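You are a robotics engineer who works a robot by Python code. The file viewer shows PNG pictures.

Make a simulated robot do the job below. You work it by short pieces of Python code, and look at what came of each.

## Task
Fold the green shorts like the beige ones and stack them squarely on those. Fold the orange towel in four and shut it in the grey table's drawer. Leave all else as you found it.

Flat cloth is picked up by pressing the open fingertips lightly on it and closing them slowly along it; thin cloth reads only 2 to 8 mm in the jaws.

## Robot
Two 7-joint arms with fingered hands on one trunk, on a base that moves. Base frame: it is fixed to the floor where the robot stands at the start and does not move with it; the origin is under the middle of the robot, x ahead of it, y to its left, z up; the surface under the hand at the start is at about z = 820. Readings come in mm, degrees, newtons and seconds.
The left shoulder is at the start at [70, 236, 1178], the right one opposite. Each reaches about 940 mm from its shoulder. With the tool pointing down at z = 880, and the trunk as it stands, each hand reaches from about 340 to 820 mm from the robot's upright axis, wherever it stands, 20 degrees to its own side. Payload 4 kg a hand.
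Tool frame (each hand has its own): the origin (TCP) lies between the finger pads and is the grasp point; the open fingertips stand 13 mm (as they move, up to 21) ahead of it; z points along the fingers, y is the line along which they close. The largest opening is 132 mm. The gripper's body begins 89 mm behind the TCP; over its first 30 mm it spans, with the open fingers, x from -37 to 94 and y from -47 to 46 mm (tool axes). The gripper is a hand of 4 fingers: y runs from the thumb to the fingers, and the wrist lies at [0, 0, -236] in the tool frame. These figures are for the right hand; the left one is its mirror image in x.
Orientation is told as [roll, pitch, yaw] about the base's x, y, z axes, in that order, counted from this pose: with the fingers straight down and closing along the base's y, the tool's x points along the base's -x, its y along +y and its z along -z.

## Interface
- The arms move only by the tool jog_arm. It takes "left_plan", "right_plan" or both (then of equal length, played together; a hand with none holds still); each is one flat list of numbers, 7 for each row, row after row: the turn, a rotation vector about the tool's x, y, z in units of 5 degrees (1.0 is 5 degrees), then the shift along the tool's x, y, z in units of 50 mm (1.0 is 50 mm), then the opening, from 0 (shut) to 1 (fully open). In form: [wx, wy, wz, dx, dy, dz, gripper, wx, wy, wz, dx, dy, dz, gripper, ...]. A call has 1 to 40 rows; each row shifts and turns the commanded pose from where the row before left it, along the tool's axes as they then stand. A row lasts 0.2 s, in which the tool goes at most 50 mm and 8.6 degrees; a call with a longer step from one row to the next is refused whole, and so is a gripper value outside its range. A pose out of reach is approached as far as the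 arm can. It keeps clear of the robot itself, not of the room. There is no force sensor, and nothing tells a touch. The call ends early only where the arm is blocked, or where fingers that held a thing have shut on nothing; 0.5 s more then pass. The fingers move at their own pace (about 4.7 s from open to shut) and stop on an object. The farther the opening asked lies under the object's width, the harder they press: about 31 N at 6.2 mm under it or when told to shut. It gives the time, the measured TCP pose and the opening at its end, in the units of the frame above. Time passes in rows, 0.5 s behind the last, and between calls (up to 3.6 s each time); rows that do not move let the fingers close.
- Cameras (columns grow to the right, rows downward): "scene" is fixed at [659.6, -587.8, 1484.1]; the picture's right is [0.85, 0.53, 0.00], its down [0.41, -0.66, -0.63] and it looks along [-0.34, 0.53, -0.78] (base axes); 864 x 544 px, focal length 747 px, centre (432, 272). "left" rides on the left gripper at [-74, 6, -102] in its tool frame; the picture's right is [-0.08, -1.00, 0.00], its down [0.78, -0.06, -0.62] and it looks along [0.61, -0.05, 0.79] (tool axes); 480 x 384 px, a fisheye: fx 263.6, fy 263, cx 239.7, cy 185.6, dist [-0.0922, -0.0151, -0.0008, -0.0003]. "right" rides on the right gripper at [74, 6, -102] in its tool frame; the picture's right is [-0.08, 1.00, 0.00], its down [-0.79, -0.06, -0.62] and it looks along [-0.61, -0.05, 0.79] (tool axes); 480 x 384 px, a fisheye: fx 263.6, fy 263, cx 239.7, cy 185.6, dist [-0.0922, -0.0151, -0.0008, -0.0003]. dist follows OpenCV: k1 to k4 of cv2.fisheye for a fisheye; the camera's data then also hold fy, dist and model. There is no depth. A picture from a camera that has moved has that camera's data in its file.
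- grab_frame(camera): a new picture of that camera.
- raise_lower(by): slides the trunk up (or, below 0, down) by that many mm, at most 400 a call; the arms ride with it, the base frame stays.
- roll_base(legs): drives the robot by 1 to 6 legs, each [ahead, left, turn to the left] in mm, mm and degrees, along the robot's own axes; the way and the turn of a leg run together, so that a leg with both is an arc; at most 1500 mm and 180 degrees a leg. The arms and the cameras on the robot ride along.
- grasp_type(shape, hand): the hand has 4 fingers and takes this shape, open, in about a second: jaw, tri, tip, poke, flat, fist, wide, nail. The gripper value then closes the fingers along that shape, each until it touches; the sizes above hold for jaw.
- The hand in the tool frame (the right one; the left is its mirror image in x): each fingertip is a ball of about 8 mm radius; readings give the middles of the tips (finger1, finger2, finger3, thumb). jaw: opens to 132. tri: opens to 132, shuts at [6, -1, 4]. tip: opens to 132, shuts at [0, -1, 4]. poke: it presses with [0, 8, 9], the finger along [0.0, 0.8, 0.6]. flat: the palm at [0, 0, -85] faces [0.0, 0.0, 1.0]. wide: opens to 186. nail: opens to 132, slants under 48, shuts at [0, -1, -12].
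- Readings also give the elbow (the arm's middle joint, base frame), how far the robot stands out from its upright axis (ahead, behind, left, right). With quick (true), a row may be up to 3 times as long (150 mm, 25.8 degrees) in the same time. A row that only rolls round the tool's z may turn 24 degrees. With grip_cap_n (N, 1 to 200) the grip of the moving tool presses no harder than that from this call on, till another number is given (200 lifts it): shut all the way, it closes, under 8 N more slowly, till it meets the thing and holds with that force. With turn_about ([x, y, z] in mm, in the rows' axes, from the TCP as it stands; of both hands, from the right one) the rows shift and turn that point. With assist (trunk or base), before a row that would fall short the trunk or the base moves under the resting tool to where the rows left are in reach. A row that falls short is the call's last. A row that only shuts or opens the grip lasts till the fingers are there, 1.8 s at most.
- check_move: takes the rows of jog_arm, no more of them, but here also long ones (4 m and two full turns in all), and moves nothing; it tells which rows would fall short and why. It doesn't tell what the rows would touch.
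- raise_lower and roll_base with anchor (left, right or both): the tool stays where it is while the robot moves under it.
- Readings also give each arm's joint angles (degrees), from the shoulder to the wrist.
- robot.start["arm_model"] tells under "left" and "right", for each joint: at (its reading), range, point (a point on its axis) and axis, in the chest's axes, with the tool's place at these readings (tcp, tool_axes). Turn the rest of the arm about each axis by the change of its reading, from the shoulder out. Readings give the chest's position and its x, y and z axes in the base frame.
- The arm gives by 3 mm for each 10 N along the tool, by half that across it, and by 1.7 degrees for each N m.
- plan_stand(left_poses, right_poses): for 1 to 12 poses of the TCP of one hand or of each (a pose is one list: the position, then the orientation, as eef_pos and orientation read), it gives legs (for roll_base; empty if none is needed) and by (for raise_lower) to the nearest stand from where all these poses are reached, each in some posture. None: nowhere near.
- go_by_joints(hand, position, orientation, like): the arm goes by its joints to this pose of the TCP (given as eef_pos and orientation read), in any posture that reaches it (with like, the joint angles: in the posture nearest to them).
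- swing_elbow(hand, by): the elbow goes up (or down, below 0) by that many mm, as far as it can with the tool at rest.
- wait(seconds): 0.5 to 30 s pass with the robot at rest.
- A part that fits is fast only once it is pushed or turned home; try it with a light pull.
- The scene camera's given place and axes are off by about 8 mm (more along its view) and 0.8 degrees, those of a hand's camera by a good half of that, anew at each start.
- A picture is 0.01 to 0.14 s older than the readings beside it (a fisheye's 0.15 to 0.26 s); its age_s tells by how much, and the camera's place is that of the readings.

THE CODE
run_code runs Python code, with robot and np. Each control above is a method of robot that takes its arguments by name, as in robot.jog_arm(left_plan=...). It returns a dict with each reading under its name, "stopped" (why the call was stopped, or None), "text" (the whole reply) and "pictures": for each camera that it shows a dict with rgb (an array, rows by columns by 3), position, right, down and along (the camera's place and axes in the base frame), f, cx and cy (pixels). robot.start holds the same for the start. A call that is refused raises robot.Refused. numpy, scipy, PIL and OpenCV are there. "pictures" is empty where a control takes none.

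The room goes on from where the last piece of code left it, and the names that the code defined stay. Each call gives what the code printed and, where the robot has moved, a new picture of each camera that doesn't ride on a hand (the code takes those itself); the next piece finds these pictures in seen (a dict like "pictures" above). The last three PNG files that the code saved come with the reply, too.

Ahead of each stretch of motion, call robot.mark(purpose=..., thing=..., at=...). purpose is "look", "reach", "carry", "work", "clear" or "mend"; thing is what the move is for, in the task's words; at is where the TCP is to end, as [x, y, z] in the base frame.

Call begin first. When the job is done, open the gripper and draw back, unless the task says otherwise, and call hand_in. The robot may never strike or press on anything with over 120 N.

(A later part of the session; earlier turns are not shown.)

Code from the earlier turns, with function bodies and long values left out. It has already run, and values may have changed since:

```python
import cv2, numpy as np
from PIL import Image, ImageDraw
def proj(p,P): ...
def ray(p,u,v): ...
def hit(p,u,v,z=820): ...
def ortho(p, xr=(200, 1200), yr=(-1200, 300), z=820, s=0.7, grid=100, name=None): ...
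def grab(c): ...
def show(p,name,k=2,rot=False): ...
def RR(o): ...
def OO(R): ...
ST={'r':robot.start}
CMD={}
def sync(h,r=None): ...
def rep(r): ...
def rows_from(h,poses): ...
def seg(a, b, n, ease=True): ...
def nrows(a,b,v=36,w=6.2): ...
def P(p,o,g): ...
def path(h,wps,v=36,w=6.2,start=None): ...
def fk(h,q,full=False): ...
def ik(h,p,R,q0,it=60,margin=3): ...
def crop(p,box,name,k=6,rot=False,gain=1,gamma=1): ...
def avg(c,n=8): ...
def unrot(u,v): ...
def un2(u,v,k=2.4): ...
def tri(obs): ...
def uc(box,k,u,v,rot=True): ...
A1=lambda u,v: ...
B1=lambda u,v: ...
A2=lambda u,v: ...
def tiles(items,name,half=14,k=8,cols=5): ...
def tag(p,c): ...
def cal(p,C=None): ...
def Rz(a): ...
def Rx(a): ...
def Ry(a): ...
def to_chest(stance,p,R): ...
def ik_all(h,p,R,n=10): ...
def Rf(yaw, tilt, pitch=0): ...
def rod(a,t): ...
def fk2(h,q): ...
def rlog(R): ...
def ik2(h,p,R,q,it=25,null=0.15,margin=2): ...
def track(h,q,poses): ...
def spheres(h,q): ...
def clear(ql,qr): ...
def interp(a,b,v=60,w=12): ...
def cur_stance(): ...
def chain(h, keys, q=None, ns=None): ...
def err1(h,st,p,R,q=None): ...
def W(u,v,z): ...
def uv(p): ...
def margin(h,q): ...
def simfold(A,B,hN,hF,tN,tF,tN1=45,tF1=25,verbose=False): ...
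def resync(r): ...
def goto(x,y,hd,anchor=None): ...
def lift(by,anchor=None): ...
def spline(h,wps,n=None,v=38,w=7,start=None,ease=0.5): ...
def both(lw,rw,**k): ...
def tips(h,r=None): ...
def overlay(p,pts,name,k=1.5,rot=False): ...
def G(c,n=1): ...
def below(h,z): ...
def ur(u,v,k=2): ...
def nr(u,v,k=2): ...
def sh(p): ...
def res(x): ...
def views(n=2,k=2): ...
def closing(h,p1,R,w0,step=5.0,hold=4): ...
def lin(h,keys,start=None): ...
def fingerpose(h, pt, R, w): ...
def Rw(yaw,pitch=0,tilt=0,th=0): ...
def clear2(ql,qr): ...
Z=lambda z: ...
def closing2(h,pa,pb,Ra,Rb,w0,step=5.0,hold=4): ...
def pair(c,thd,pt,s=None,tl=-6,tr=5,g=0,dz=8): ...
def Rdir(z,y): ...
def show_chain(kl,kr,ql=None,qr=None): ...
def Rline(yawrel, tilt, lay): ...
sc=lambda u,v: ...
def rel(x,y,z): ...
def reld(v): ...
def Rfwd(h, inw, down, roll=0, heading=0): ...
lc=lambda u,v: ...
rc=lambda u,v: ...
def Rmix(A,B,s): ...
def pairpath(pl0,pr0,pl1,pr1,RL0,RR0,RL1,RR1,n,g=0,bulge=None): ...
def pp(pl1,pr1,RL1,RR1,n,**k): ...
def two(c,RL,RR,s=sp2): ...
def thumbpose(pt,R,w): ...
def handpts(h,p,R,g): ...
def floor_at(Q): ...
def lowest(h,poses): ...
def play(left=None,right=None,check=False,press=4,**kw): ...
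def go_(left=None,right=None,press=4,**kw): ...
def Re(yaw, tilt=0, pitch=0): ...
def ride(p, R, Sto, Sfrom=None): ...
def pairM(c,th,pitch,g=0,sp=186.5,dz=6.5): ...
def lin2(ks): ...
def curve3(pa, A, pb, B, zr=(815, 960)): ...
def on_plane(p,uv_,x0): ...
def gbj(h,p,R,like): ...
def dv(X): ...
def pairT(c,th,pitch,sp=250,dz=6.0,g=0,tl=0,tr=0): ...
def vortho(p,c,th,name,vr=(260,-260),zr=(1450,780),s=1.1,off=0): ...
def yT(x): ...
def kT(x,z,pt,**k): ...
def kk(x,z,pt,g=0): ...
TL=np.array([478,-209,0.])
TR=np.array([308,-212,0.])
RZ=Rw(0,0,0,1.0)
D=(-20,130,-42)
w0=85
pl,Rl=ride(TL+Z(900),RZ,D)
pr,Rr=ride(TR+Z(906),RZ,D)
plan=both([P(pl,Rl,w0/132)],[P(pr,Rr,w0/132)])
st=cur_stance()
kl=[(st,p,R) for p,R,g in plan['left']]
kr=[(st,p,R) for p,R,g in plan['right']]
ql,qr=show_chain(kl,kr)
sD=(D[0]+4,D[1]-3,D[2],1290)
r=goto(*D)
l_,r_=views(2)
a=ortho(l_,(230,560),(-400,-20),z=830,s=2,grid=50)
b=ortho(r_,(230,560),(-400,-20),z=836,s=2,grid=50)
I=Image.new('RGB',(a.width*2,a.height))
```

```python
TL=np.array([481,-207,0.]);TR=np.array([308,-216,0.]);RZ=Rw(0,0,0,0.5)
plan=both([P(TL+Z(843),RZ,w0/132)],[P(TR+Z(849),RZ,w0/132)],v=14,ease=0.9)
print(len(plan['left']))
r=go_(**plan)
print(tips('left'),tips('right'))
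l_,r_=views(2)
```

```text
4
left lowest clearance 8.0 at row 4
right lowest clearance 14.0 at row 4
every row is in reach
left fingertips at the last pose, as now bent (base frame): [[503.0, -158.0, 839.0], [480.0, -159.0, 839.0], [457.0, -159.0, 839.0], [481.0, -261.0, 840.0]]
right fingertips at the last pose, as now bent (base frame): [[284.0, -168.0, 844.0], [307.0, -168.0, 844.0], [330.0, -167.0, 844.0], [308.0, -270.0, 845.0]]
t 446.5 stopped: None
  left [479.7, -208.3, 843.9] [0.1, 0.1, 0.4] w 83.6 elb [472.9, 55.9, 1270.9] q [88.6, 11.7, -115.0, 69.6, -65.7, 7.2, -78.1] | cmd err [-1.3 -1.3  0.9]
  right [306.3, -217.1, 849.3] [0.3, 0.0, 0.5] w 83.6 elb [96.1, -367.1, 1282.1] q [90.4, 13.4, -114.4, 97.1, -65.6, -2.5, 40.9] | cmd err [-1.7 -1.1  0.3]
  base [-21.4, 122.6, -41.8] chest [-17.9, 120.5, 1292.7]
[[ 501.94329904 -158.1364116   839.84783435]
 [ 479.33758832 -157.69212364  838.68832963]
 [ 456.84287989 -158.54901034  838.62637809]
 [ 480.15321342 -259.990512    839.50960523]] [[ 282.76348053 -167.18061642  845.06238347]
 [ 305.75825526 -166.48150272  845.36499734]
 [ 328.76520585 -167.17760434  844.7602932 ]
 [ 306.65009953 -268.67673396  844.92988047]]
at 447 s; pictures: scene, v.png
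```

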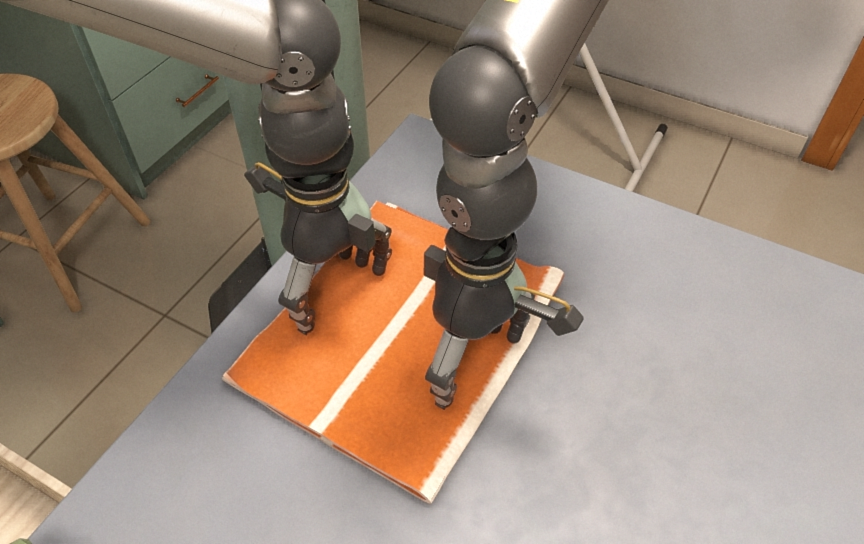

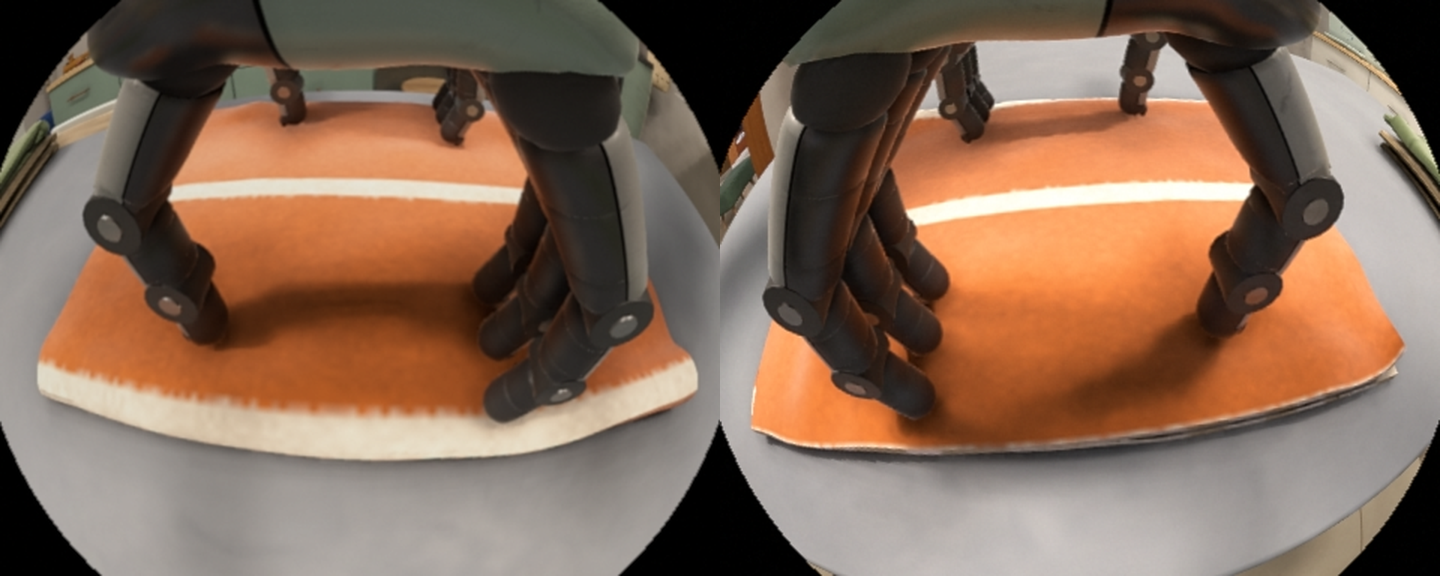

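```python
robot.mark(purpose='work',thing='orange towel',at=[481,-207,840])
zl,zr=840.0,844.5
L=lin('left',[(P(TL+Z(zl),RZ,w0/132),1)]); Rr_=lin('right',[(P(TR+Z(zr),RZ,w0/132),1)])
r=play(left=L,right=Rr_)
print(ST['r']['left_fingertips'],ST['r']['right_fingertips'])
l_,r_=views(2)
```

```text
t 447.2 stopped: None
  left [479.9, -208.5, 842.0] [0.2, 0.1, 0.5] w 84.0 elb [472.1, 55.0, 1270.2] q [88.3, 11.4, -115.1, 69.1, -65.5, 7.3, -78.3] | cmd err [-1.1 -1.5  2. ]
  right [306.4, -216.9, 846.8] [0.2, 0.0, 0.5] w 83.6 elb [96.2, -366.0, 1281.1] q [90.1, 13.3, -114.6, 96.7, -65.4, -2.7, 40.6] | cmd err [-1.6 -0.9  2.3]
  base [-21.5, 122.6, -41.8] chest [-18.5, 120.7, 1292.6]
[[-22.6, 50.0, 4.1], [0.0, 50.6, 5.3], [22.5, 49.9, 5.4], [-0.1, -51.7, 4.3]] [[23.1, 50.1, 4.5], [0.1, 50.6, 4.2], [-22.9, 49.7, 4.8], [0.1, -51.6, 4.1]]
at 447 s; pictures: scene, v.png
```

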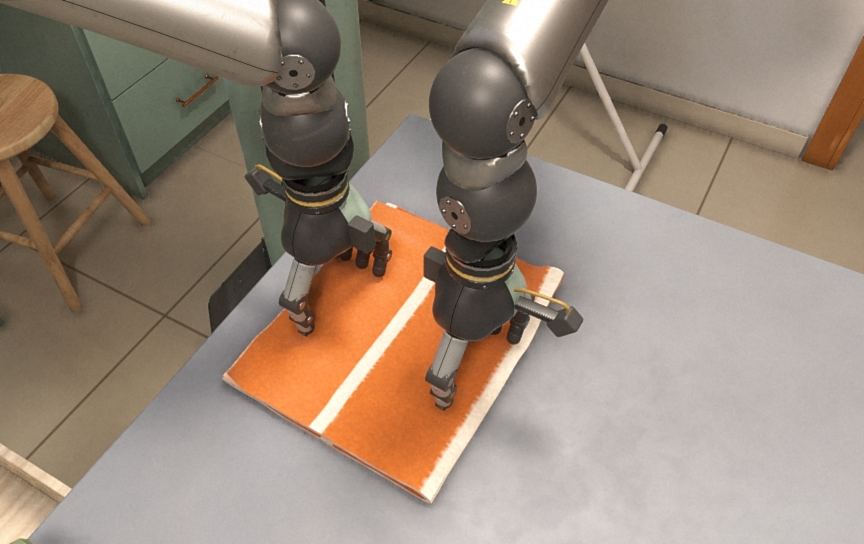

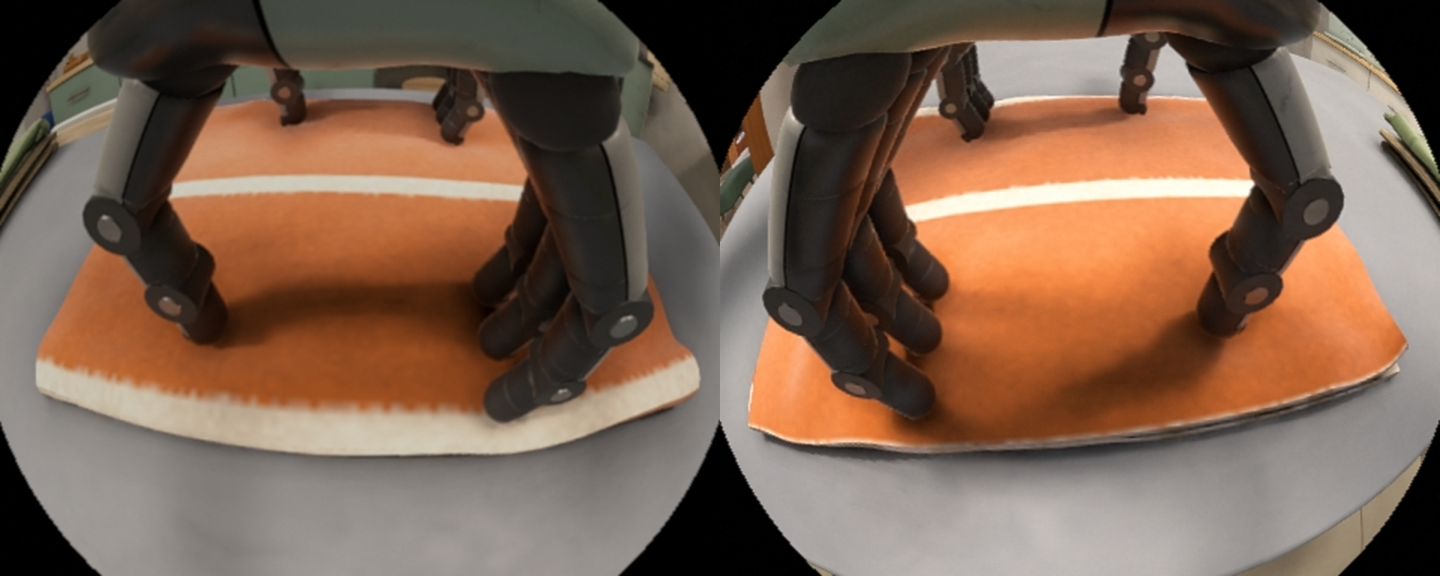

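```python
L=closing('left',TL+Z(zl-0.5),RZ,w0,step=5,hold=5); Rr_=closing('right',TR+Z(zr-0.5),RZ,w0,step=5,hold=5)
r=play(left=L,right=Rr_,grip_cap_n=14)
print(ST['r']['left_fingertips'],ST['r']['right_fingertips'])
l_,r_=views(2)
```

```text
t 453.1 stopped: None
  left [479.5, -208.2, 842.5] [0.2, 0.2, 0.4] w 17.4 elb [472.1, 55.0, 1270.2] q [88.4, 11.5, -115.1, 69.2, -65.6, 7.3, -78.3] | cmd err [-1.5 -1.2  3. ]
  right [307.9, -216.8, 846.9] [0.4, -0.1, 0.4] w 15.2 elb [95.9, -365.9, 1279.9] q [90.1, 13.3, -114.5, 96.5, -65.3, -2.6, 40.5] | cmd err [-0.1 -0.8  2.9]
  base [-21.4, 122.6, -41.8] chest [-18.4, 121.1, 1292.5]
[[-22.8, 12.9, 3.2], [0.1, 16.6, 4.0], [22.8, 13.8, 4.7], [-0.1, -12.9, 3.0]] [[23.2, 11.6, 3.3], [0.4, 15.8, 4.8], [-23.2, 12.1, 3.4], [-0.1, -11.6, 1.4]]
at 453 s; pictures: scene, v.png
```

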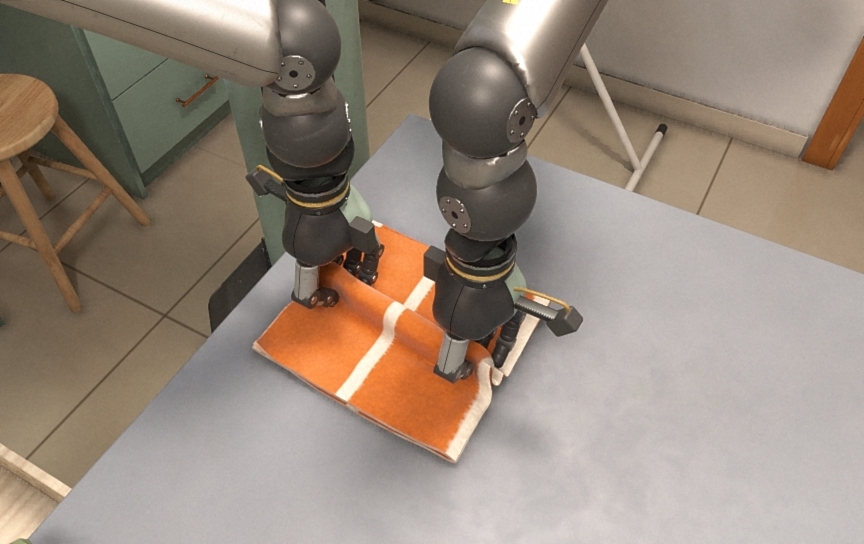

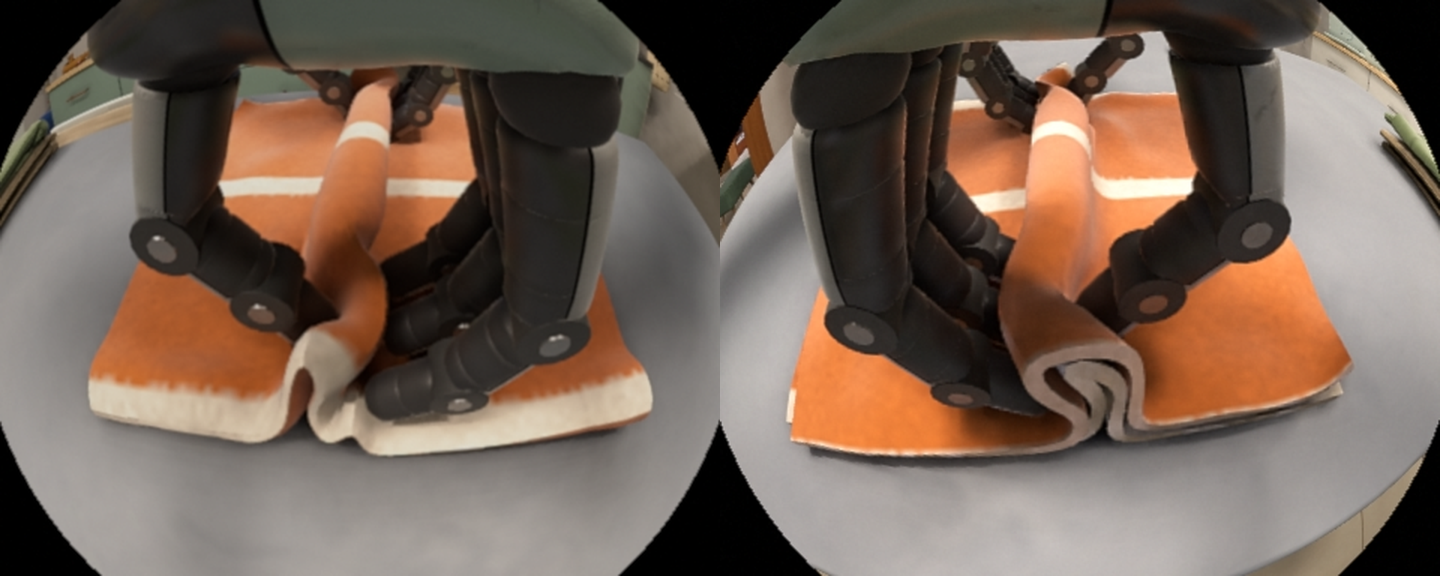

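```python
cm=(TL+TR)/2; cm[2]=0
hd=ST['r']['robot x, y, heading'][2]; SP=173
n1=9
pl0,pr0=CMD['left'][0].copy(),CMD['right'][0].copy()
L=[];Rr_=[]
N=20
for i in range(1,N+1):
    t=i/N
    sz=0.35*t+0.65*(0.5-0.5*np.cos(np.pi*t))
    sz=np.interp(t,[0,0.1,0.25,0.5,0.75,1],[0,0.06,0.27,0.68,0.93,1])
    z=840+sz*(1025-840)
    u=np.clip((t-0.45)/0.55,0,1); u=0.5*u+0.5*(0.5-0.5*np.cos(np.pi*u))
    th=-89.5+(hd+89.5)*u
    a,b=pairM(cm+Z(z),th,-15*u,sp=SP,dz=5.5)
    a0,b0=pairM(cm+Z(840),-89.5,0,sp=SP,dz=5.5)
    L.append((a[0]+(pl0-a0[0])*(1-u),a[1],0.)); Rr_.append((b[0]+(pr0-b0[0])*(1-u),b[1],0.))
st=cur_stance()
ql,qr=show_chain([(st,p,R) for p,R,g in L[1::2]],[(st,p,R) for p,R,g in Rr_[1::2]])
r=play(left=L,right=Rr_,check=True)
```

```text
L [  89.   12. -114.   69.  -66.    7.  -78.] 0 0  R [  90.   13. -114.   96.  -66.   -2.   40.] 0 0 (38, (9, 9))
  L [  91.   13. -113.   72.  -69.    8.  -78.] 0 0  R [  93.   14. -113.   99.  -68.   -0.   42.] 0 0 (39, (9, 9))
  L [  94.   14. -112.   74.  -71.    9.  -77.] 0 0  R [  96.   15. -111.  101.  -69.    3.   43.] 0 0 (39, (9, 9))
  L [  97.   14. -112.   76.  -73.   12.  -76.] 0 0  R [ 100.   15. -110.  103.  -71.    6.   45.] 0 0 (39, (9, 9))
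  L [ 100.   16. -111.   79.  -74.   13.  -72.] 0 0  R [ 104.   15. -110.  104.  -71.    9.   43.] 0 0 (41, (9, 9))
  L [ 102.   21. -109.   86.  -73.   11.  -61.] 0 0  R [ 108.   15. -112.  105.  -71.   10.   36.] 0 0 (45, (9, 9))
  L [ 104.   25. -107.   95.  -73.    8.  -47.] 0 0  R [ 112.   15. -114.  107.  -70.   10.   27.] 0 0 (49, (9, 9))
  L [ 106.   28. -106.  103.  -73.    3.  -32.] 0 0  R [ 115.   15. -115.  108.  -68.    8.   16.] 0 0 (51, (9, 9))
  L [ 107.   29. -107.  109.  -74.   -1.  -17.] 0 0  R [ 117.   16. -116.  109.  -66.    6.    7.] 0 0 (51, (9, 9))
  L [ 109.   29. -108.  112.  -74.   -2.   -7.] 0 0  R [ 117.   18. -117.  109.  -65.    4.   -0.] 0 0 (50, (9, 9))
left lowest clearance 10.0 at row 1
right lowest clearance 14.5 at row 1
every row is in reach
left fingertips at the last pose, as now bent (base frame): [[458.0, -124.0, 1019.0], [440.0, -139.0, 1017.0], [426.0, -158.0, 1019.0], [461.0, -158.0, 1028.0]]
right fingertips at the last pose, as now bent (base frame): [[312.0, -288.0, 1025.0], [325.0, -269.0, 1022.0], [343.0, -254.0, 1024.0], [344.0, -285.0, 1033.0]]
at 453 s; pictures: scene
```

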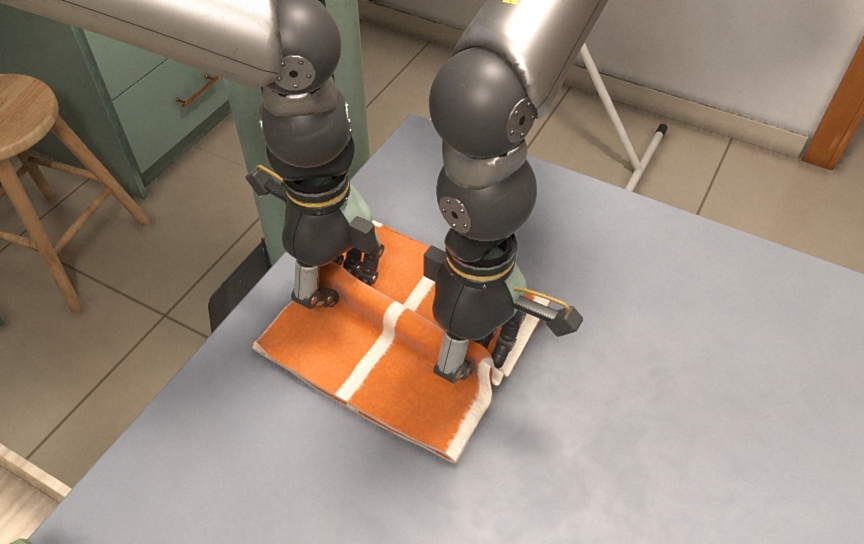

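```python
robot.mark(purpose='work',thing='orange towel',at=[float(v) for v in L[-1][0]])
r=play(left=L,right=Rr_)
l_,r_=views(2)
```

```text
t 457.6 stopped: None
  left [450.9, -148.4, 1026.7] [-15.1, -0.3, 47.9] w 8.8 elb [501.9, 154.0, 1406.1] q [112.5, 27.6, -111.2, 113.3, -71.3, -1.1, -6.1] | cmd err [-1.3 -1.4  1.7]
  right [335.1, -277.4, 1031.7] [-14.9, -0.1, 48.3] w 12.1 elb [48.0, -362.1, 1439.8] q [117.9, 18.1, -116.7, 110.5, -64.6, 3.8, 0.4] | cmd err [-1.7 -1.4  1.2]
  base [-21.4, 122.6, -41.8] chest [-18.3, 121.2, 1293.5]
at 458 s; pictures: scene, v.png
```

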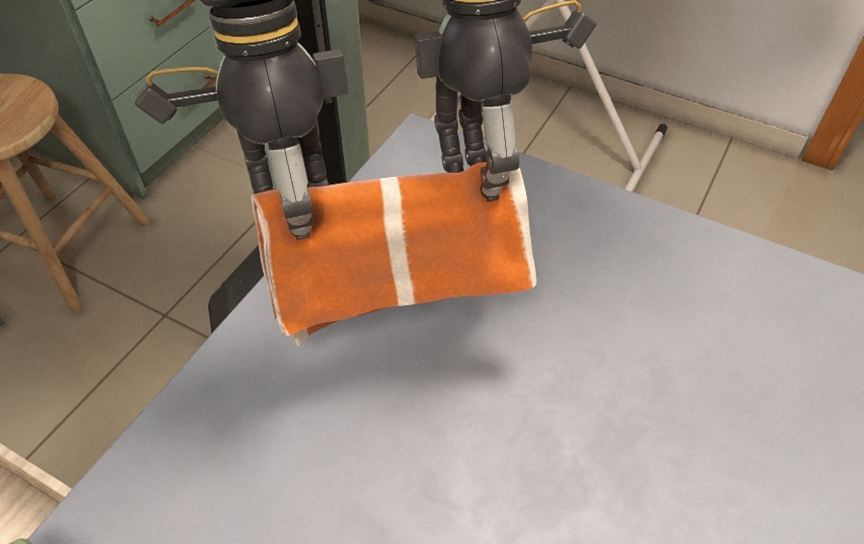

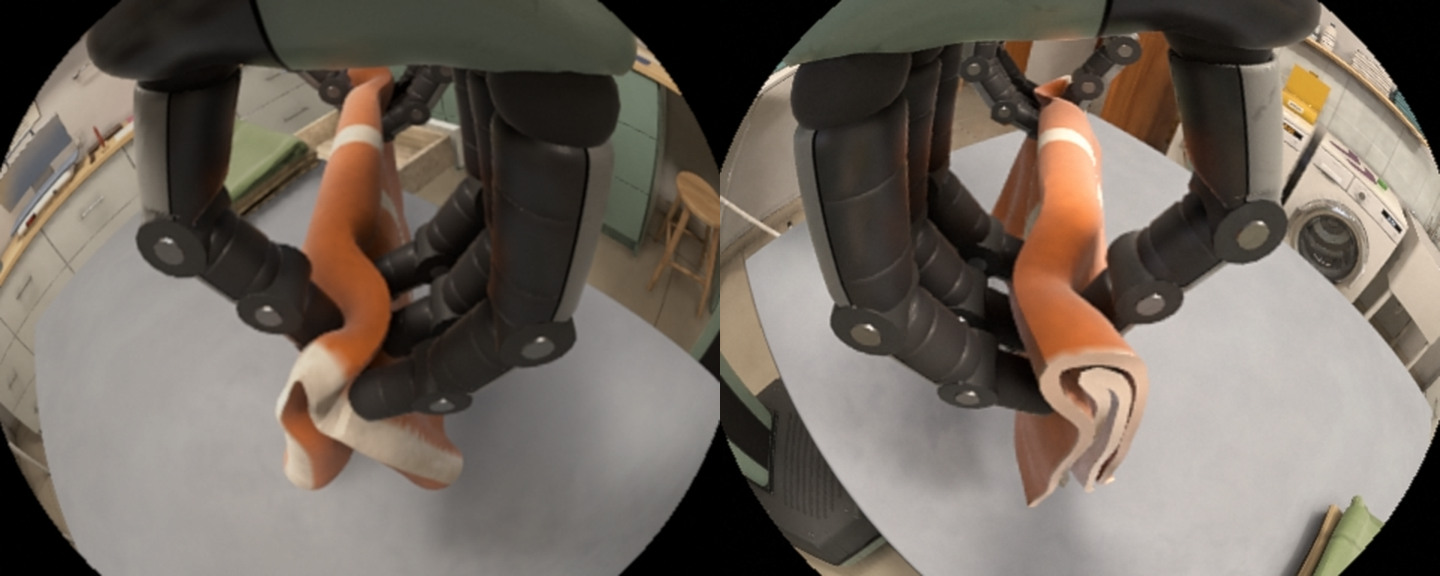

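```python
print(ST['r']['left_fingertips'],ST['r']['right_fingertips'])
E=(-400,-722,3.2)
b=np.array(ST['r']['robot x, y, heading']); dh=E[2]-b[2]
d=Rz(-b[2])@np.array([E[0]-b[0],E[1]-b[1],0]); a=np.radians(dh); k=(a/2)/np.sin(a/2); d=Rz(-dh/2)@d*k
c0=(np.array(ST['r']['left_eef_pos'])+ST['r']['right_eef_pos'])/2
cb=Rz(-b[2])@(c0-[b[0],b[1],0]); print(cb)
p=np.array([b[0],b[1],0.]); 
for i in range(100):
    h=b[2]+dh*(i+.5)/100; p=p+Rz(h)@d/100
    if i%10==9:
        A=Rz(b[2]+dh*(i+1)/100)
        print(p[:2].round(), 'right far corner',(p+A@(cb+[60,-130,0]))[:2].round(),'left far',(p+A@(cb+[60,130,0]))[:2].round())
```

```text
[[-23.3, 9.1, 3.7], [0.0, 15.4, 6.4], [23.0, 11.3, 3.6], [0.9, -12.3, 2.7]] [[23.4, 9.5, 3.7], [0.4, 15.8, 4.8], [-23.2, 10.0, 3.6], [-0.4, -9.8, 0.8]]
[ 532.54689804   26.10385778 1029.2       ]
[-88.  55.] right far corner [ 321. -387.] left far [ 478. -180.]
[-149.  -18.] right far corner [ 293. -426.] left far [ 434. -208.]
[-204.  -96.] right far corner [ 269. -468.] left far [ 392. -239.]
[-252. -177.] right far corner [ 248. -511.] left far [ 353. -273.]
[-295. -262.] right far corner [ 230. -556.] left far [ 316. -311.]
[-330. -350.] right far corner [ 216. -602.] left far [ 283. -351.]
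[-358. -441.] right far corner [ 206. -649.] left far [ 252. -393.]
[-380. -533.] right far corner [ 199. -697.] left far [ 226. -438.]
[-394. -627.] right far corner [ 196. -745.] left far [ 202. -485.]
[-400. -722.] right far corner [ 197. -793.] left far [ 183. -533.]
at 458 s; pictures: none, as the robot has not moved
```

```python
robot.mark(purpose='carry',thing='orange towel',at=[130,-605,1026])
r=goto(*E)
print(ST['r']['left_fingertips'],ST['r']['right_fingertips'])
l_,r_=views(3)
```

```text
t 462.6 stopped: None
  left [126.1, -577.0, 1026.2] [-14.9, -0.2, 91.6] w 7.9 elb [-46.0, -323.2, 1406.1] q [112.5, 27.5, -111.2, 113.0, -71.4, -0.9, -6.0] | cmd err [0. 0. 0.]
  right [130.2, -749.8, 1031.3] [-14.9, -0.1, 91.6] w 9.5 elb [-20.1, -1010.0, 1439.9] q [117.9, 18.1, -116.7, 110.5, -64.6, 3.7, 0.5] | cmd err [0. 0. 0.]
  base [-404.9, -705.3, 1.7] chest [-400.4, -702.8, 1293.4]
[[-23.2, 6.9, 2.7], [0.0, 15.4, 6.4], [22.8, 9.7, 5.3], [-0.1, -10.3, 2.1]] [[22.6, 8.7, 3.6], [0.4, 15.8, 4.8], [-23.2, 10.0, 3.6], [0.4, -8.8, 1.6]]
at 463 s; pictures: scene, v.png
```

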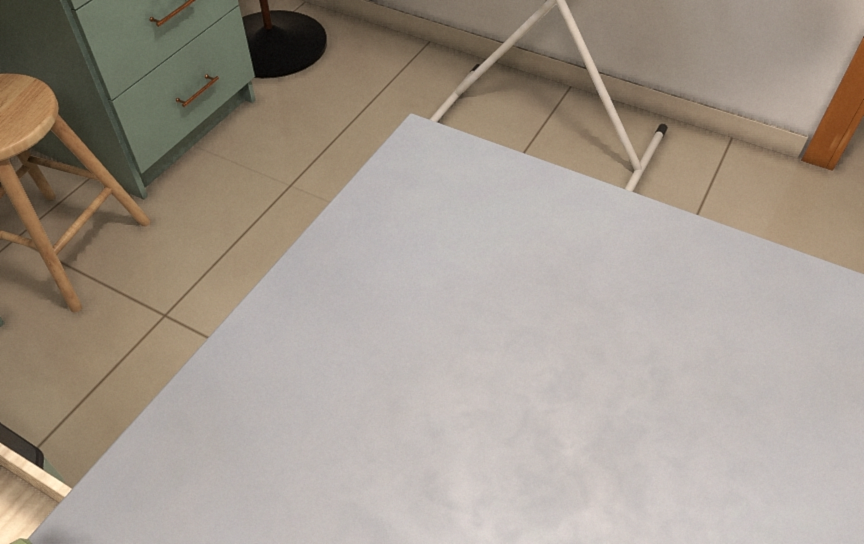

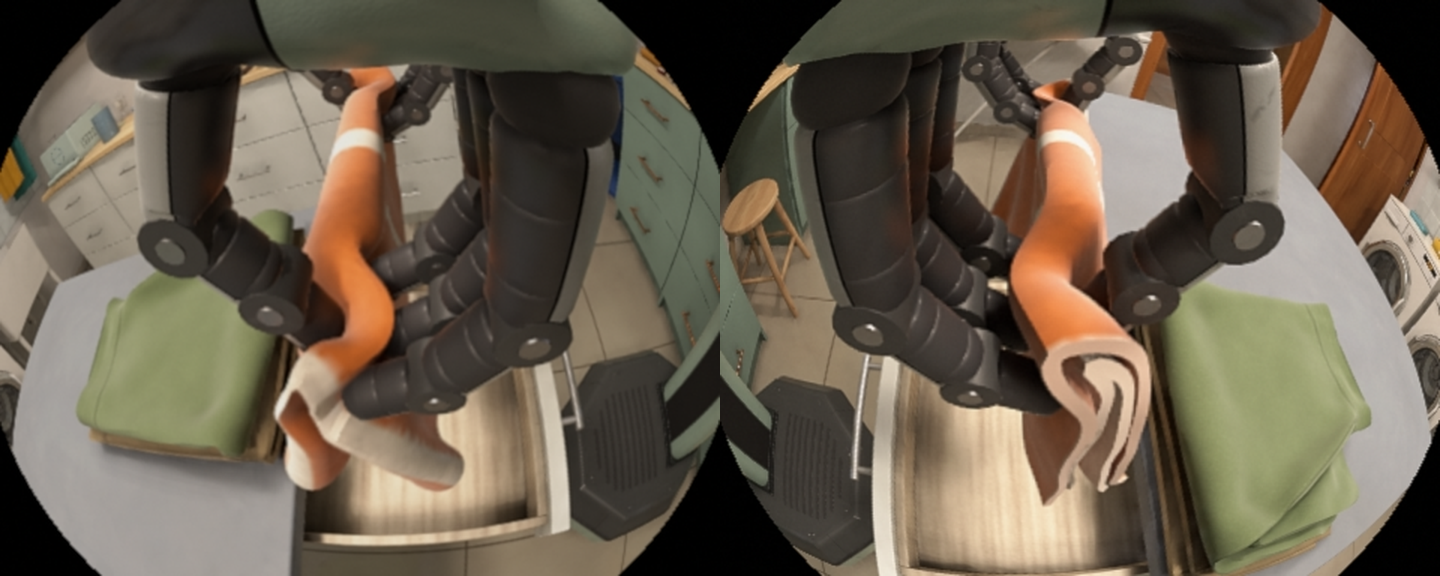

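```python
a=ortho(l_,(-60,330),(-920,-460),z=783,s=1.7,grid=50)
b=ortho(r_,(-60,330),(-920,-460),z=789,s=1.7,grid=50)
I=Image.new('RGB',(a.width*2,a.height)); I.paste(a,(0,0)); I.paste(b,(a.width,0)); I.save('o.png')
def onz(p,u,v,z):
    return hit(p,*ur(u,v,1.5),z)
```

```text
at 463 s; pictures: o.png
```

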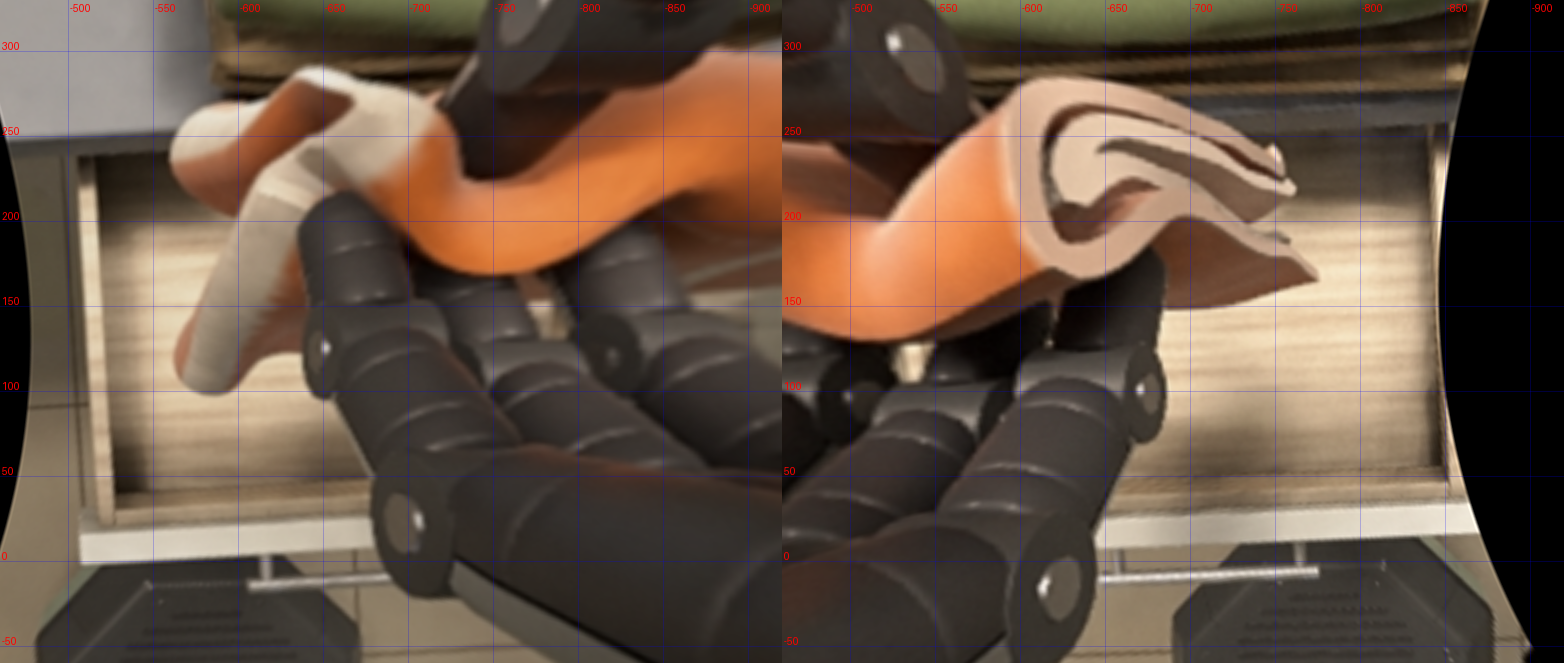

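```python
TH=3.2
def dc(x,z): return np.array([x,-680+np.tan(np.radians(TH))*(x-140),z],float)
def PM(x,z,pi,g=0): return pairM(dc(x,z),TH,pi,g=g,sp=173,dz=5.2)
keys=[(138,940,-38),(148,868,-46),(190,842,-46),(180,820,-45),(152,788,-38),(130,768,-28)]
st=cur_stance()
ql,qr=show_chain([(st,)+PM(*k)[0][:2] for k in keys],[(st,)+PM(*k)[1][:2] for k in keys])
def dclear(h,pose):
    Q,r=handpts(h,*pose)
    # densify finger chains
    pts=[];rs=[]
    for i in (0,3,6,9):
        for j in (0,1):
            for t in np.linspace(0,1,6): pts.append(Q[i+j]*(1-t)+Q[i+j+1]*t); rs.append(r[i+j])
    p,R,g=pose
    for i,(x,y) in zip((2,5,8,11),((-23,40),(0,40),(23,40),(0,-40))):
        e=np.asarray(p)+R@[x,y,-89]
        for t in np.linspace(0,1,6): pts.append(Q[i]*(1-t)+e*t); rs.append(11)
    pts=np.r_[np.array(pts),Q[12:]]; rs=np.r_[rs,r[12:]]
    if h=='right': pts=pts-Z(5.2)
    q=(pts-[0,-683,0])@Rz(TH)
    def box(lo,hi): return (np.linalg.norm(np.maximum(np.maximum(np.array(lo)-q,q-np.array(hi)),0),axis=1)-rs).min().round(1)
    return dict(wall=box((28,-170,713),(41,170,783)),panel=box((10,-176,713),(29,176,796)),sideL=box((28,158,713),(400,172,783)),sideR=box((28,-172,713),(400,-158,783)),floor=box((28,-170,713),(400,170,725)),table=box((236,-300,796),(900,600,822)),stack=box((243,-190,822),(540,135,900)))
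for k in keys+[(130,768,-28,35/132)]:
    a,b=PM(*k); print(k,dclear('left',a),'\n     ',dclear('right',b))
```

```text
L [ 101.   19. -122.  119.  -67.  -41.   11.] 0 0  R [ 106.   16. -127.  120.  -60.  -39.    8.] 0 0 (33, (9, 9))
  L [  89.   17. -127.  112.  -59.  -60.    5.] 0 0  R [  92.   16. -130.  112.  -53.  -58.    1.] 0 0 (43, (9, 9))
  L [  88.   17. -130.  103.  -44.  -56.  -10.] 1 1  R [  90.   16. -131.  103.  -40.  -54.  -13.] 0 0 (58, (11, 11))
  L [  84.   19. -128.  102.  -41.  -57.  -14.] 0 0  R [  86.   18. -130.  102.  -38.  -56.  -17.] 0 0 (57, (11, 11))
  L [  79.   20. -124.  101.  -43.  -53.  -17.] 0 0  R [  81.   20. -126.  101.  -41.  -52.  -20.] 0 0 (57, (11, 11))
  L [  76.   22. -118.   98.  -49.  -44.  -18.] 0 0  R [  78.   21. -119.   98.  -48.  -42.  -21.] 0 0 (57, (11, 11))
(138, 940, -38) {'wall': np.float64(152.9), 'panel': np.float64(143.9), 'sideL': np.float64(148.3), 'sideR': np.float64(253.4), 'floor': np.float64(197.0), 'table': np.float64(140.9), 'stack': np.float64(95.9)} 
      {'wall': np.float64(152.9), 'panel': np.float64(143.9), 'sideL': np.float64(261.4), 'sideR': np.float64(145.3), 'floor': np.float64(197.0), 'table': np.float64(140.9), 'stack': np.float64(95.9)}
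(148, 868, -46) {'wall': np.float64(81.1), 'panel': np.float64(77.5), 'sideL': np.float64(80.4), 'sideR': np.float64(219.3), 'floor': np.float64(120.8), 'table': np.float64(84.7), 'stack': np.float64(75.7)} 
      {'wall': np.float64(81.1), 'panel': np.float64(77.5), 'sideL': np.float64(228.4), 'sideR': np.float64(75.0), 'floor': np.float64(120.8), 'table': np.float64(84.7), 'stack': np.float64(75.7)}
(190, 842, -46) {'wall': np.float64(91.5), 'panel': np.float64(92.6), 'sideL': np.float64(61.3), 'sideR': np.float64(212.2), 'floor': np.float64(94.8), 'table': np.float64(35.3), 'stack': np.float64(33.6)} 
      {'wall': np.float64(91.5), 'panel': np.float64(92.6), 'sideL': np.float64(221.6), 'sideR': np.float64(54.3), 'floor': np.float64(94.8), 'table': np.float64(35.3), 'stack': np.float64(33.6)}
(180, 820, -45) {'wall': np.float64(70.8), 'panel': np.float64(72.2), 'sideL': np.float64(49.6), 'sideR': np.float64(208.1), 'floor': np.float64(73.3), 'table': np.float64(38.1), 'stack': np.float64(43.1)} 
      {'wall': np.float64(70.8), 'panel': np.float64(72.2), 'sideL': np.float64(217.7), 'sideR': np.float64(41.0), 'floor': np.float64(73.3), 'table': np.float64(38.1), 'stack': np.float64(43.1)}
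(152, 788, -38) {'wall': np.float64(36.2), 'panel': np.float64(39.9), 'sideL': np.float64(42.9), 'sideR': np.float64(205.8), 'floor': np.float64(45.0), 'table': np.float64(60.6), 'stack': np.float64(67.8)} 
      {'wall': np.float64(36.2), 'panel': np.float64(39.9), 'sideL': np.float64(215.5), 'sideR': np.float64(33.4), 'floor': np.float64(45.0), 'table': np.float64(60.6), 'stack': np.float64(67.8)}
(130, 768, -28) {'wall': np.float64(16.2), 'panel': np.float64(22.7), 'sideL': np.float64(42.3), 'sideR': np.float64(205.7), 'floor': np.float64(26.8), 'table': np.float64(74.3), 'stack': np.float64(81.2)} 
      {'wall': np.float64(16.2), 'panel': np.float64(22.7), 'sideL': np.float64(215.3), 'sideR': np.float64(32.7), 'floor': np.float64(26.8), 'table': np.float64(74.3), 'stack': np.float64(81.2)}
(130, 768, -28, 0.26515151515151514) {'wall': np.float64(10.3), 'panel': np.float64(19.2), 'sideL': np.float64(42.3), 'sideR': np.float64(205.7), 'floor': np.float64(18.6), 'table': np.float64(66.7), 'stack': np.float64(75.4)} 
      {'wall': np.float64(10.3), 'panel': np.float64(19.2), 'sideL': np.float64(215.3), 'sideR': np.float64(32.7), 'floor': np.float64(18.6), 'table': np.float64(66.7), 'stack': np.float64(75.4)}
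at 463 s; pictures: none, as the robot has not moved
```

```python
print([ (j['range']) for j in robot.start['arm_model']['left']['joints']] if 'joints' in robot.start['arm_model']['left'] else robot.start['arm_model']['left'].keys())
ks=[PM(138,945,-35),PM(152,862,-44)]
plan=both([k[0] for k in ks],[k[1] for k in ks],v=16,w=3.5)
print(len(plan['left']))
robot.mark(purpose='carry',thing='orange towel',at=[float(v) for v in PM(130,768,-28)[0][0]])
r=go_(**plan)
print(ST['r']['left_fingertips'],ST['r']['right_fingertips'])
l_,r_=views(3)
```

```text
dict_keys(['at', 'range', 'point', 'axis', 'slides', 'tcp', 'tool_axes'])
12
left lowest clearance 840.8 at row 12
right lowest clearance 846.0 at row 12
every row is in reach
left fingertips at the last pose, as now bent (base frame): [[142.0, -571.0, 855.0], [140.0, -594.0, 848.0], [144.0, -617.0, 852.0], [156.0, -593.0, 869.0]]
right fingertips at the last pose, as now bent (base frame): [[155.0, -790.0, 858.0], [149.0, -767.0, 853.0], [151.0, -744.0, 858.0], [165.0, -766.0, 872.0]]
t 465.6 stopped: None
  left [146.7, -593.5, 861.5] [-43.7, -0.1, 93.0] w 7.7 elb [-8.9, -371.0, 1271.1] q [89.4, 18.4, -126.2, 111.4, -56.3, -57.0, 0.7] | cmd err [-0.5 -0.5 -0.5]
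  right [156.0, -766.7, 867.1] [-43.8, 0.0, 93.1] w 8.4 elb [13.0, -1004.0, 1283.0] q [91.4, 16.9, -127.6, 111.2, -53.0, -55.4, -2.0] | cmd err [-0.8 -1.  -0.1]
  base [-404.9, -705.3, 1.7] chest [-400.9, -704.5, 1293.3]
[[-23.7, 6.0, 3.6], [0.2, 15.4, 4.6], [23.4, 9.8, 3.4], [-0.3, -10.8, 3.2]] [[23.0, 8.6, 2.8], [0.1, 15.0, 4.9], [-22.7, 9.3, 4.2], [0.0, -10.7, 2.3]]
at 466 s; pictures: scene, v.png
```

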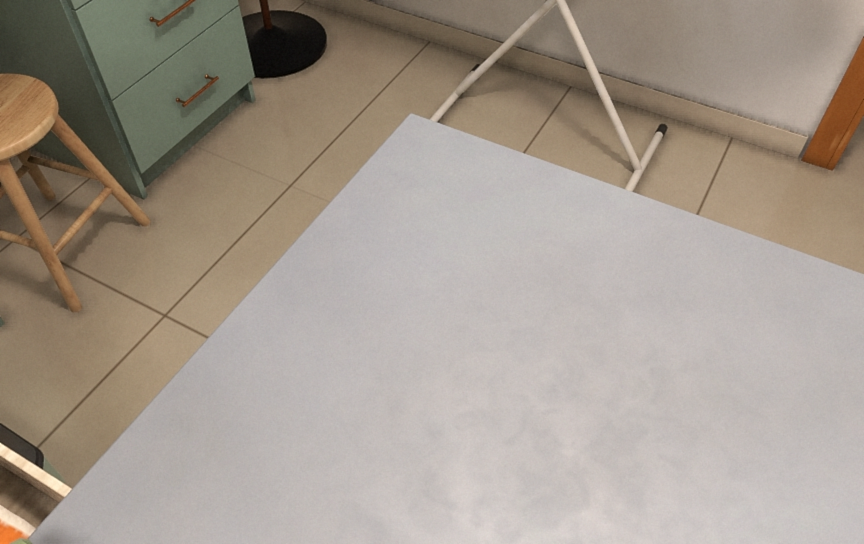

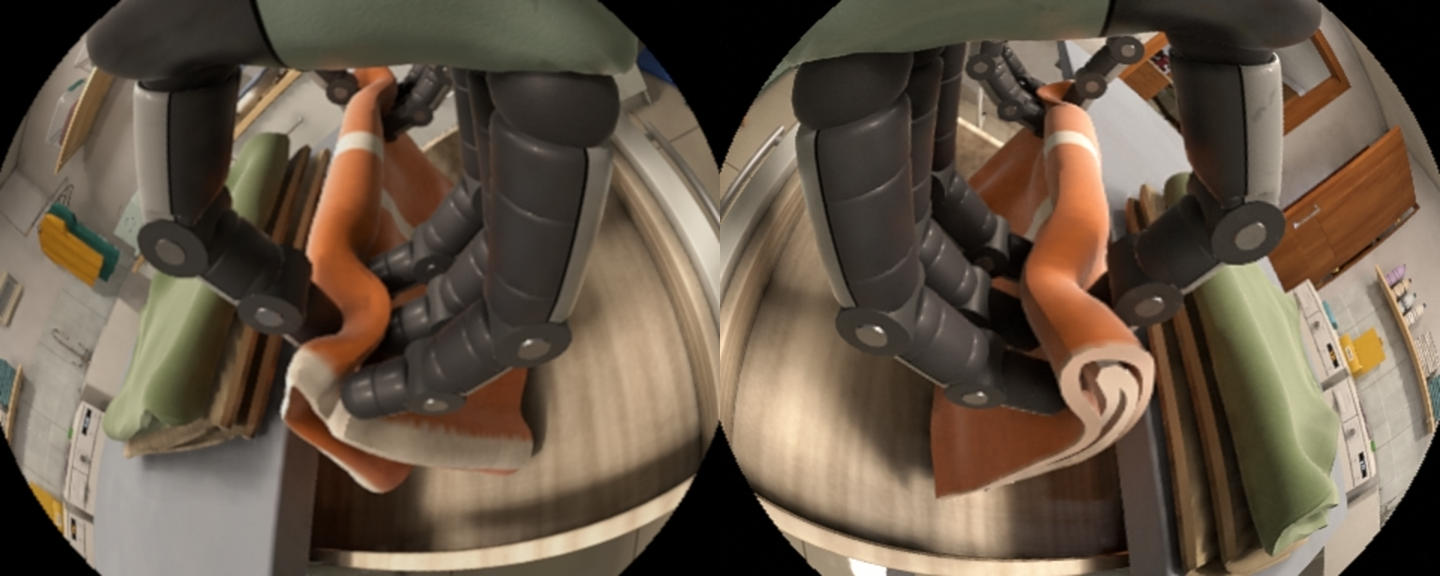

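```python
for nm,p,u,v in (('Lnear',l_,530,462),('Lnear2',l_,520,372),('Lfar',l_,385,490),('R',r_,937-720,497),('R2',r_,935-720,395)):
    for z in (745,755,765):
        print(nm,z,hit(p,*ur(u,v,1.5),z).round(),end='; ')
    print()
print(l_['position'],r_['position'])
a=Image.fromarray(l_['rgb']).rotate(180).crop((160,160,420,384)).resize((780,672),Image.LANCZOS)
b=Image.fromarray(r_['rgb']).rotate(180).crop((70,160,330,384)).resize((780,672),Image.LANCZOS)
I=Image.new('RGB',(1560,672)); I.paste(a,(0,0)); I.paste(b,(780,0)); I=I.point(lambda v:255*(v/255)**0.75); I.save('c.png')
```

```text
Lnear 745 [ 134. -566.  745.]; Lnear 755 [ 130. -564.  755.]; Lnear 765 [ 127. -562.  765.]; 
Lnear2 745 [ 137. -618.  745.]; Lnear2 755 [ 134. -613.  755.]; Lnear2 765 [ 130. -609.  765.]; 
Lfar 745 [ 230. -561.  745.]; Lfar 755 [ 222. -559.  755.]; Lfar 765 [ 213. -557.  765.]; 
R 745 [ 172. -808.  745.]; R 755 [ 167. -810.  755.]; R 765 [ 163. -811.  765.]; 
R2 745 [ 165. -748.  745.]; R2 755 [ 161. -753.  755.]; R2 765 [ 157. -758.  765.]; 
[  64.98559544 -527.64429054  929.96270688] [  87.78591036 -840.01894824  935.8535134 ]
at 466 s; pictures: c.png
```

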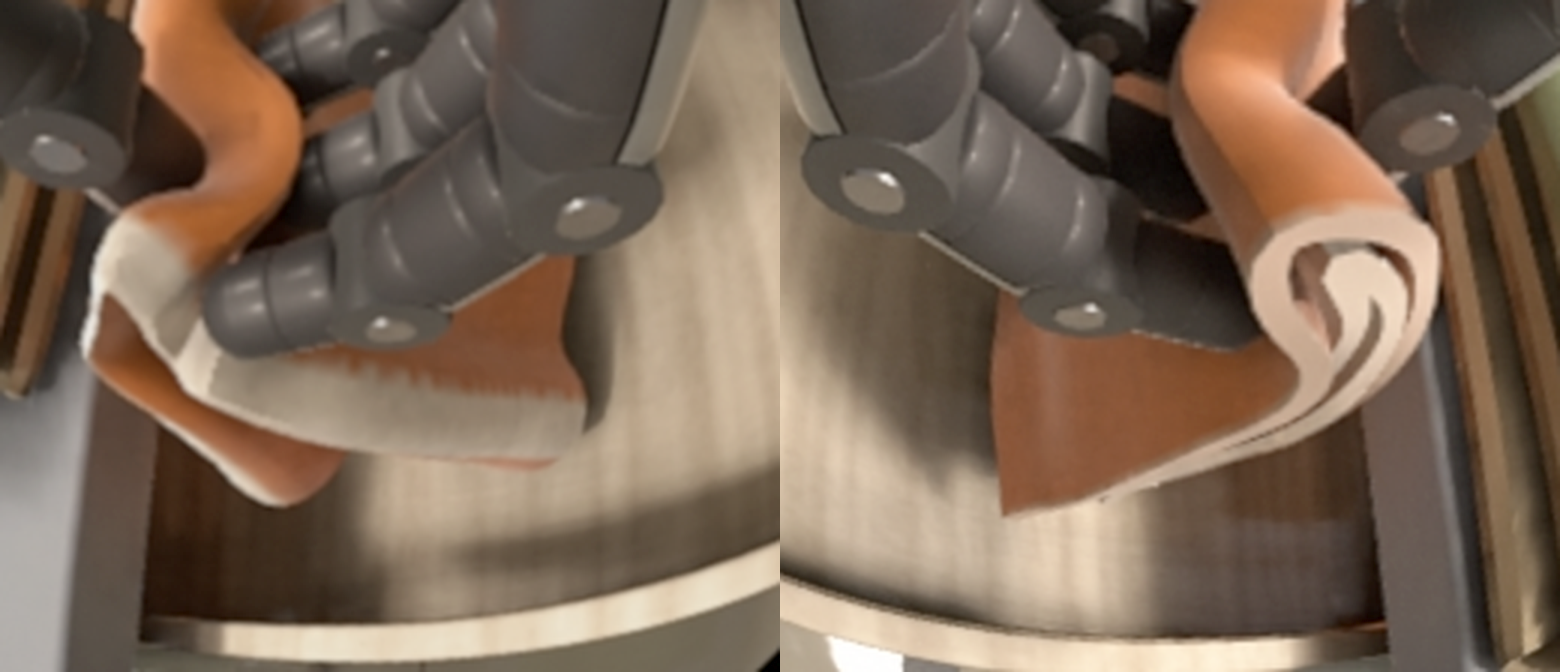

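```python
keys=[(185,860,-44),(203,852,-44),(201,841,-44),(186,834,-43),(160,827,-39),(130,811,-31)]
for k in keys+[(112,792,-23),(128,766,-29)]:
    a,b=PM(*k); da,db=dclear('left',a),dclear('right',b); print(k,{n:float(min(da[n],db[n])) for n in da})
ks=[PM(*k) for k in keys]
plan=both([k[0] for k in ks],[k[1] for k in ks],v=9,w=3,ease=0.3)
print(len(plan['left']))
r=go_(**plan)
print(ST['r']['left_fingertips'],ST['r']['right_fingertips'])
l_,r_=views(3)
```

```text
(185, 860, -44) {'wall': 100.2, 'panel': 101.6, 'sideL': 74.9, 'sideR': 69.1, 'floor': 113.8, 'table': 50.3, 'stack': 37.6}
(203, 852, -44) {'wall': 109.4, 'panel': 111.2, 'sideL': 68.9, 'sideR': 62.6, 'floor': 105.8, 'table': 32.4, 'stack': 19.5}
(201, 841, -44) {'wall': 101.2, 'panel': 103.0, 'sideL': 61.3, 'sideR': 54.3, 'floor': 94.8, 'table': 25.6, 'stack': 21.5}
(186, 834, -43) {'wall': 85.8, 'panel': 87.9, 'sideL': 57.2, 'sideR': 49.8, 'floor': 88.3, 'table': 34.8, 'stack': 36.0}
(160, 827, -39) {'wall': 63.2, 'panel': 66.0, 'sideL': 54.5, 'sideR': 46.6, 'floor': 83.4, 'table': 58.2, 'stack': 60.1}
(130, 811, -31) {'wall': 37.2, 'panel': 37.3, 'sideL': 48.8, 'sideR': 39.9, 'floor': 69.6, 'table': 80.6, 'stack': 84.3}
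(112, 792, -23) {'wall': 19.7, 'panel': 18.0, 'sideL': 45.0, 'sideR': 35.5, 'floor': 51.3, 'table': 90.7, 'stack': 94.2}
(128, 766, -29) {'wall': 13.1, 'panel': 19.0, 'sideL': 42.3, 'sideR': 32.7, 'floor': 24.7, 'table': 77.3, 'stack': 84.2}
16
left lowest clearance 794.6 at row 16
right lowest clearance 799.8 at row 16
every row is in reach
left fingertips at the last pose, as now bent (base frame): [[120.0, -572.0, 806.0], [114.0, -595.0, 799.0], [119.0, -618.0, 803.0], [136.0, -594.0, 814.0]]
right fingertips at the last pose, as now bent (base frame): [[131.0, -791.0, 810.0], [125.0, -768.0, 804.0], [128.0, -745.0, 808.0], [145.0, -767.0, 820.0]]
t 470.0 stopped: None
  left [124.6, -595.4, 811.5] [-31.2, -0.2, 93.3] w 7.7 elb [-15.2, -359.9, 1244.0] q [84.3, 20.6, -122.4, 105.8, -53.8, -45.3, -7.8] | cmd err [-0.6 -1.2  0.5]
  right [134.0, -767.8, 816.6] [-30.8, -0.1, 93.1] w 8.4 elb [4.0, -1028.1, 1241.0] q [83.6, 21.1, -120.2, 105.4, -52.9, -44.5, -12.7] | cmd err [-0.8 -0.9  0.4]
  base [-404.9, -705.3, 1.7] chest [-401.0, -704.4, 1293.6]
[[-23.1, 6.8, 3.6], [0.2, 14.9, 6.5], [23.2, 10.0, 5.8], [0.1, -11.1, 2.0]] [[23.1, 8.2, 4.9], [-0.4, 14.7, 5.7], [-22.7, 9.3, 4.2], [-0.6, -10.4, 1.8]]
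at 470 s; pictures: scene, v.png
```

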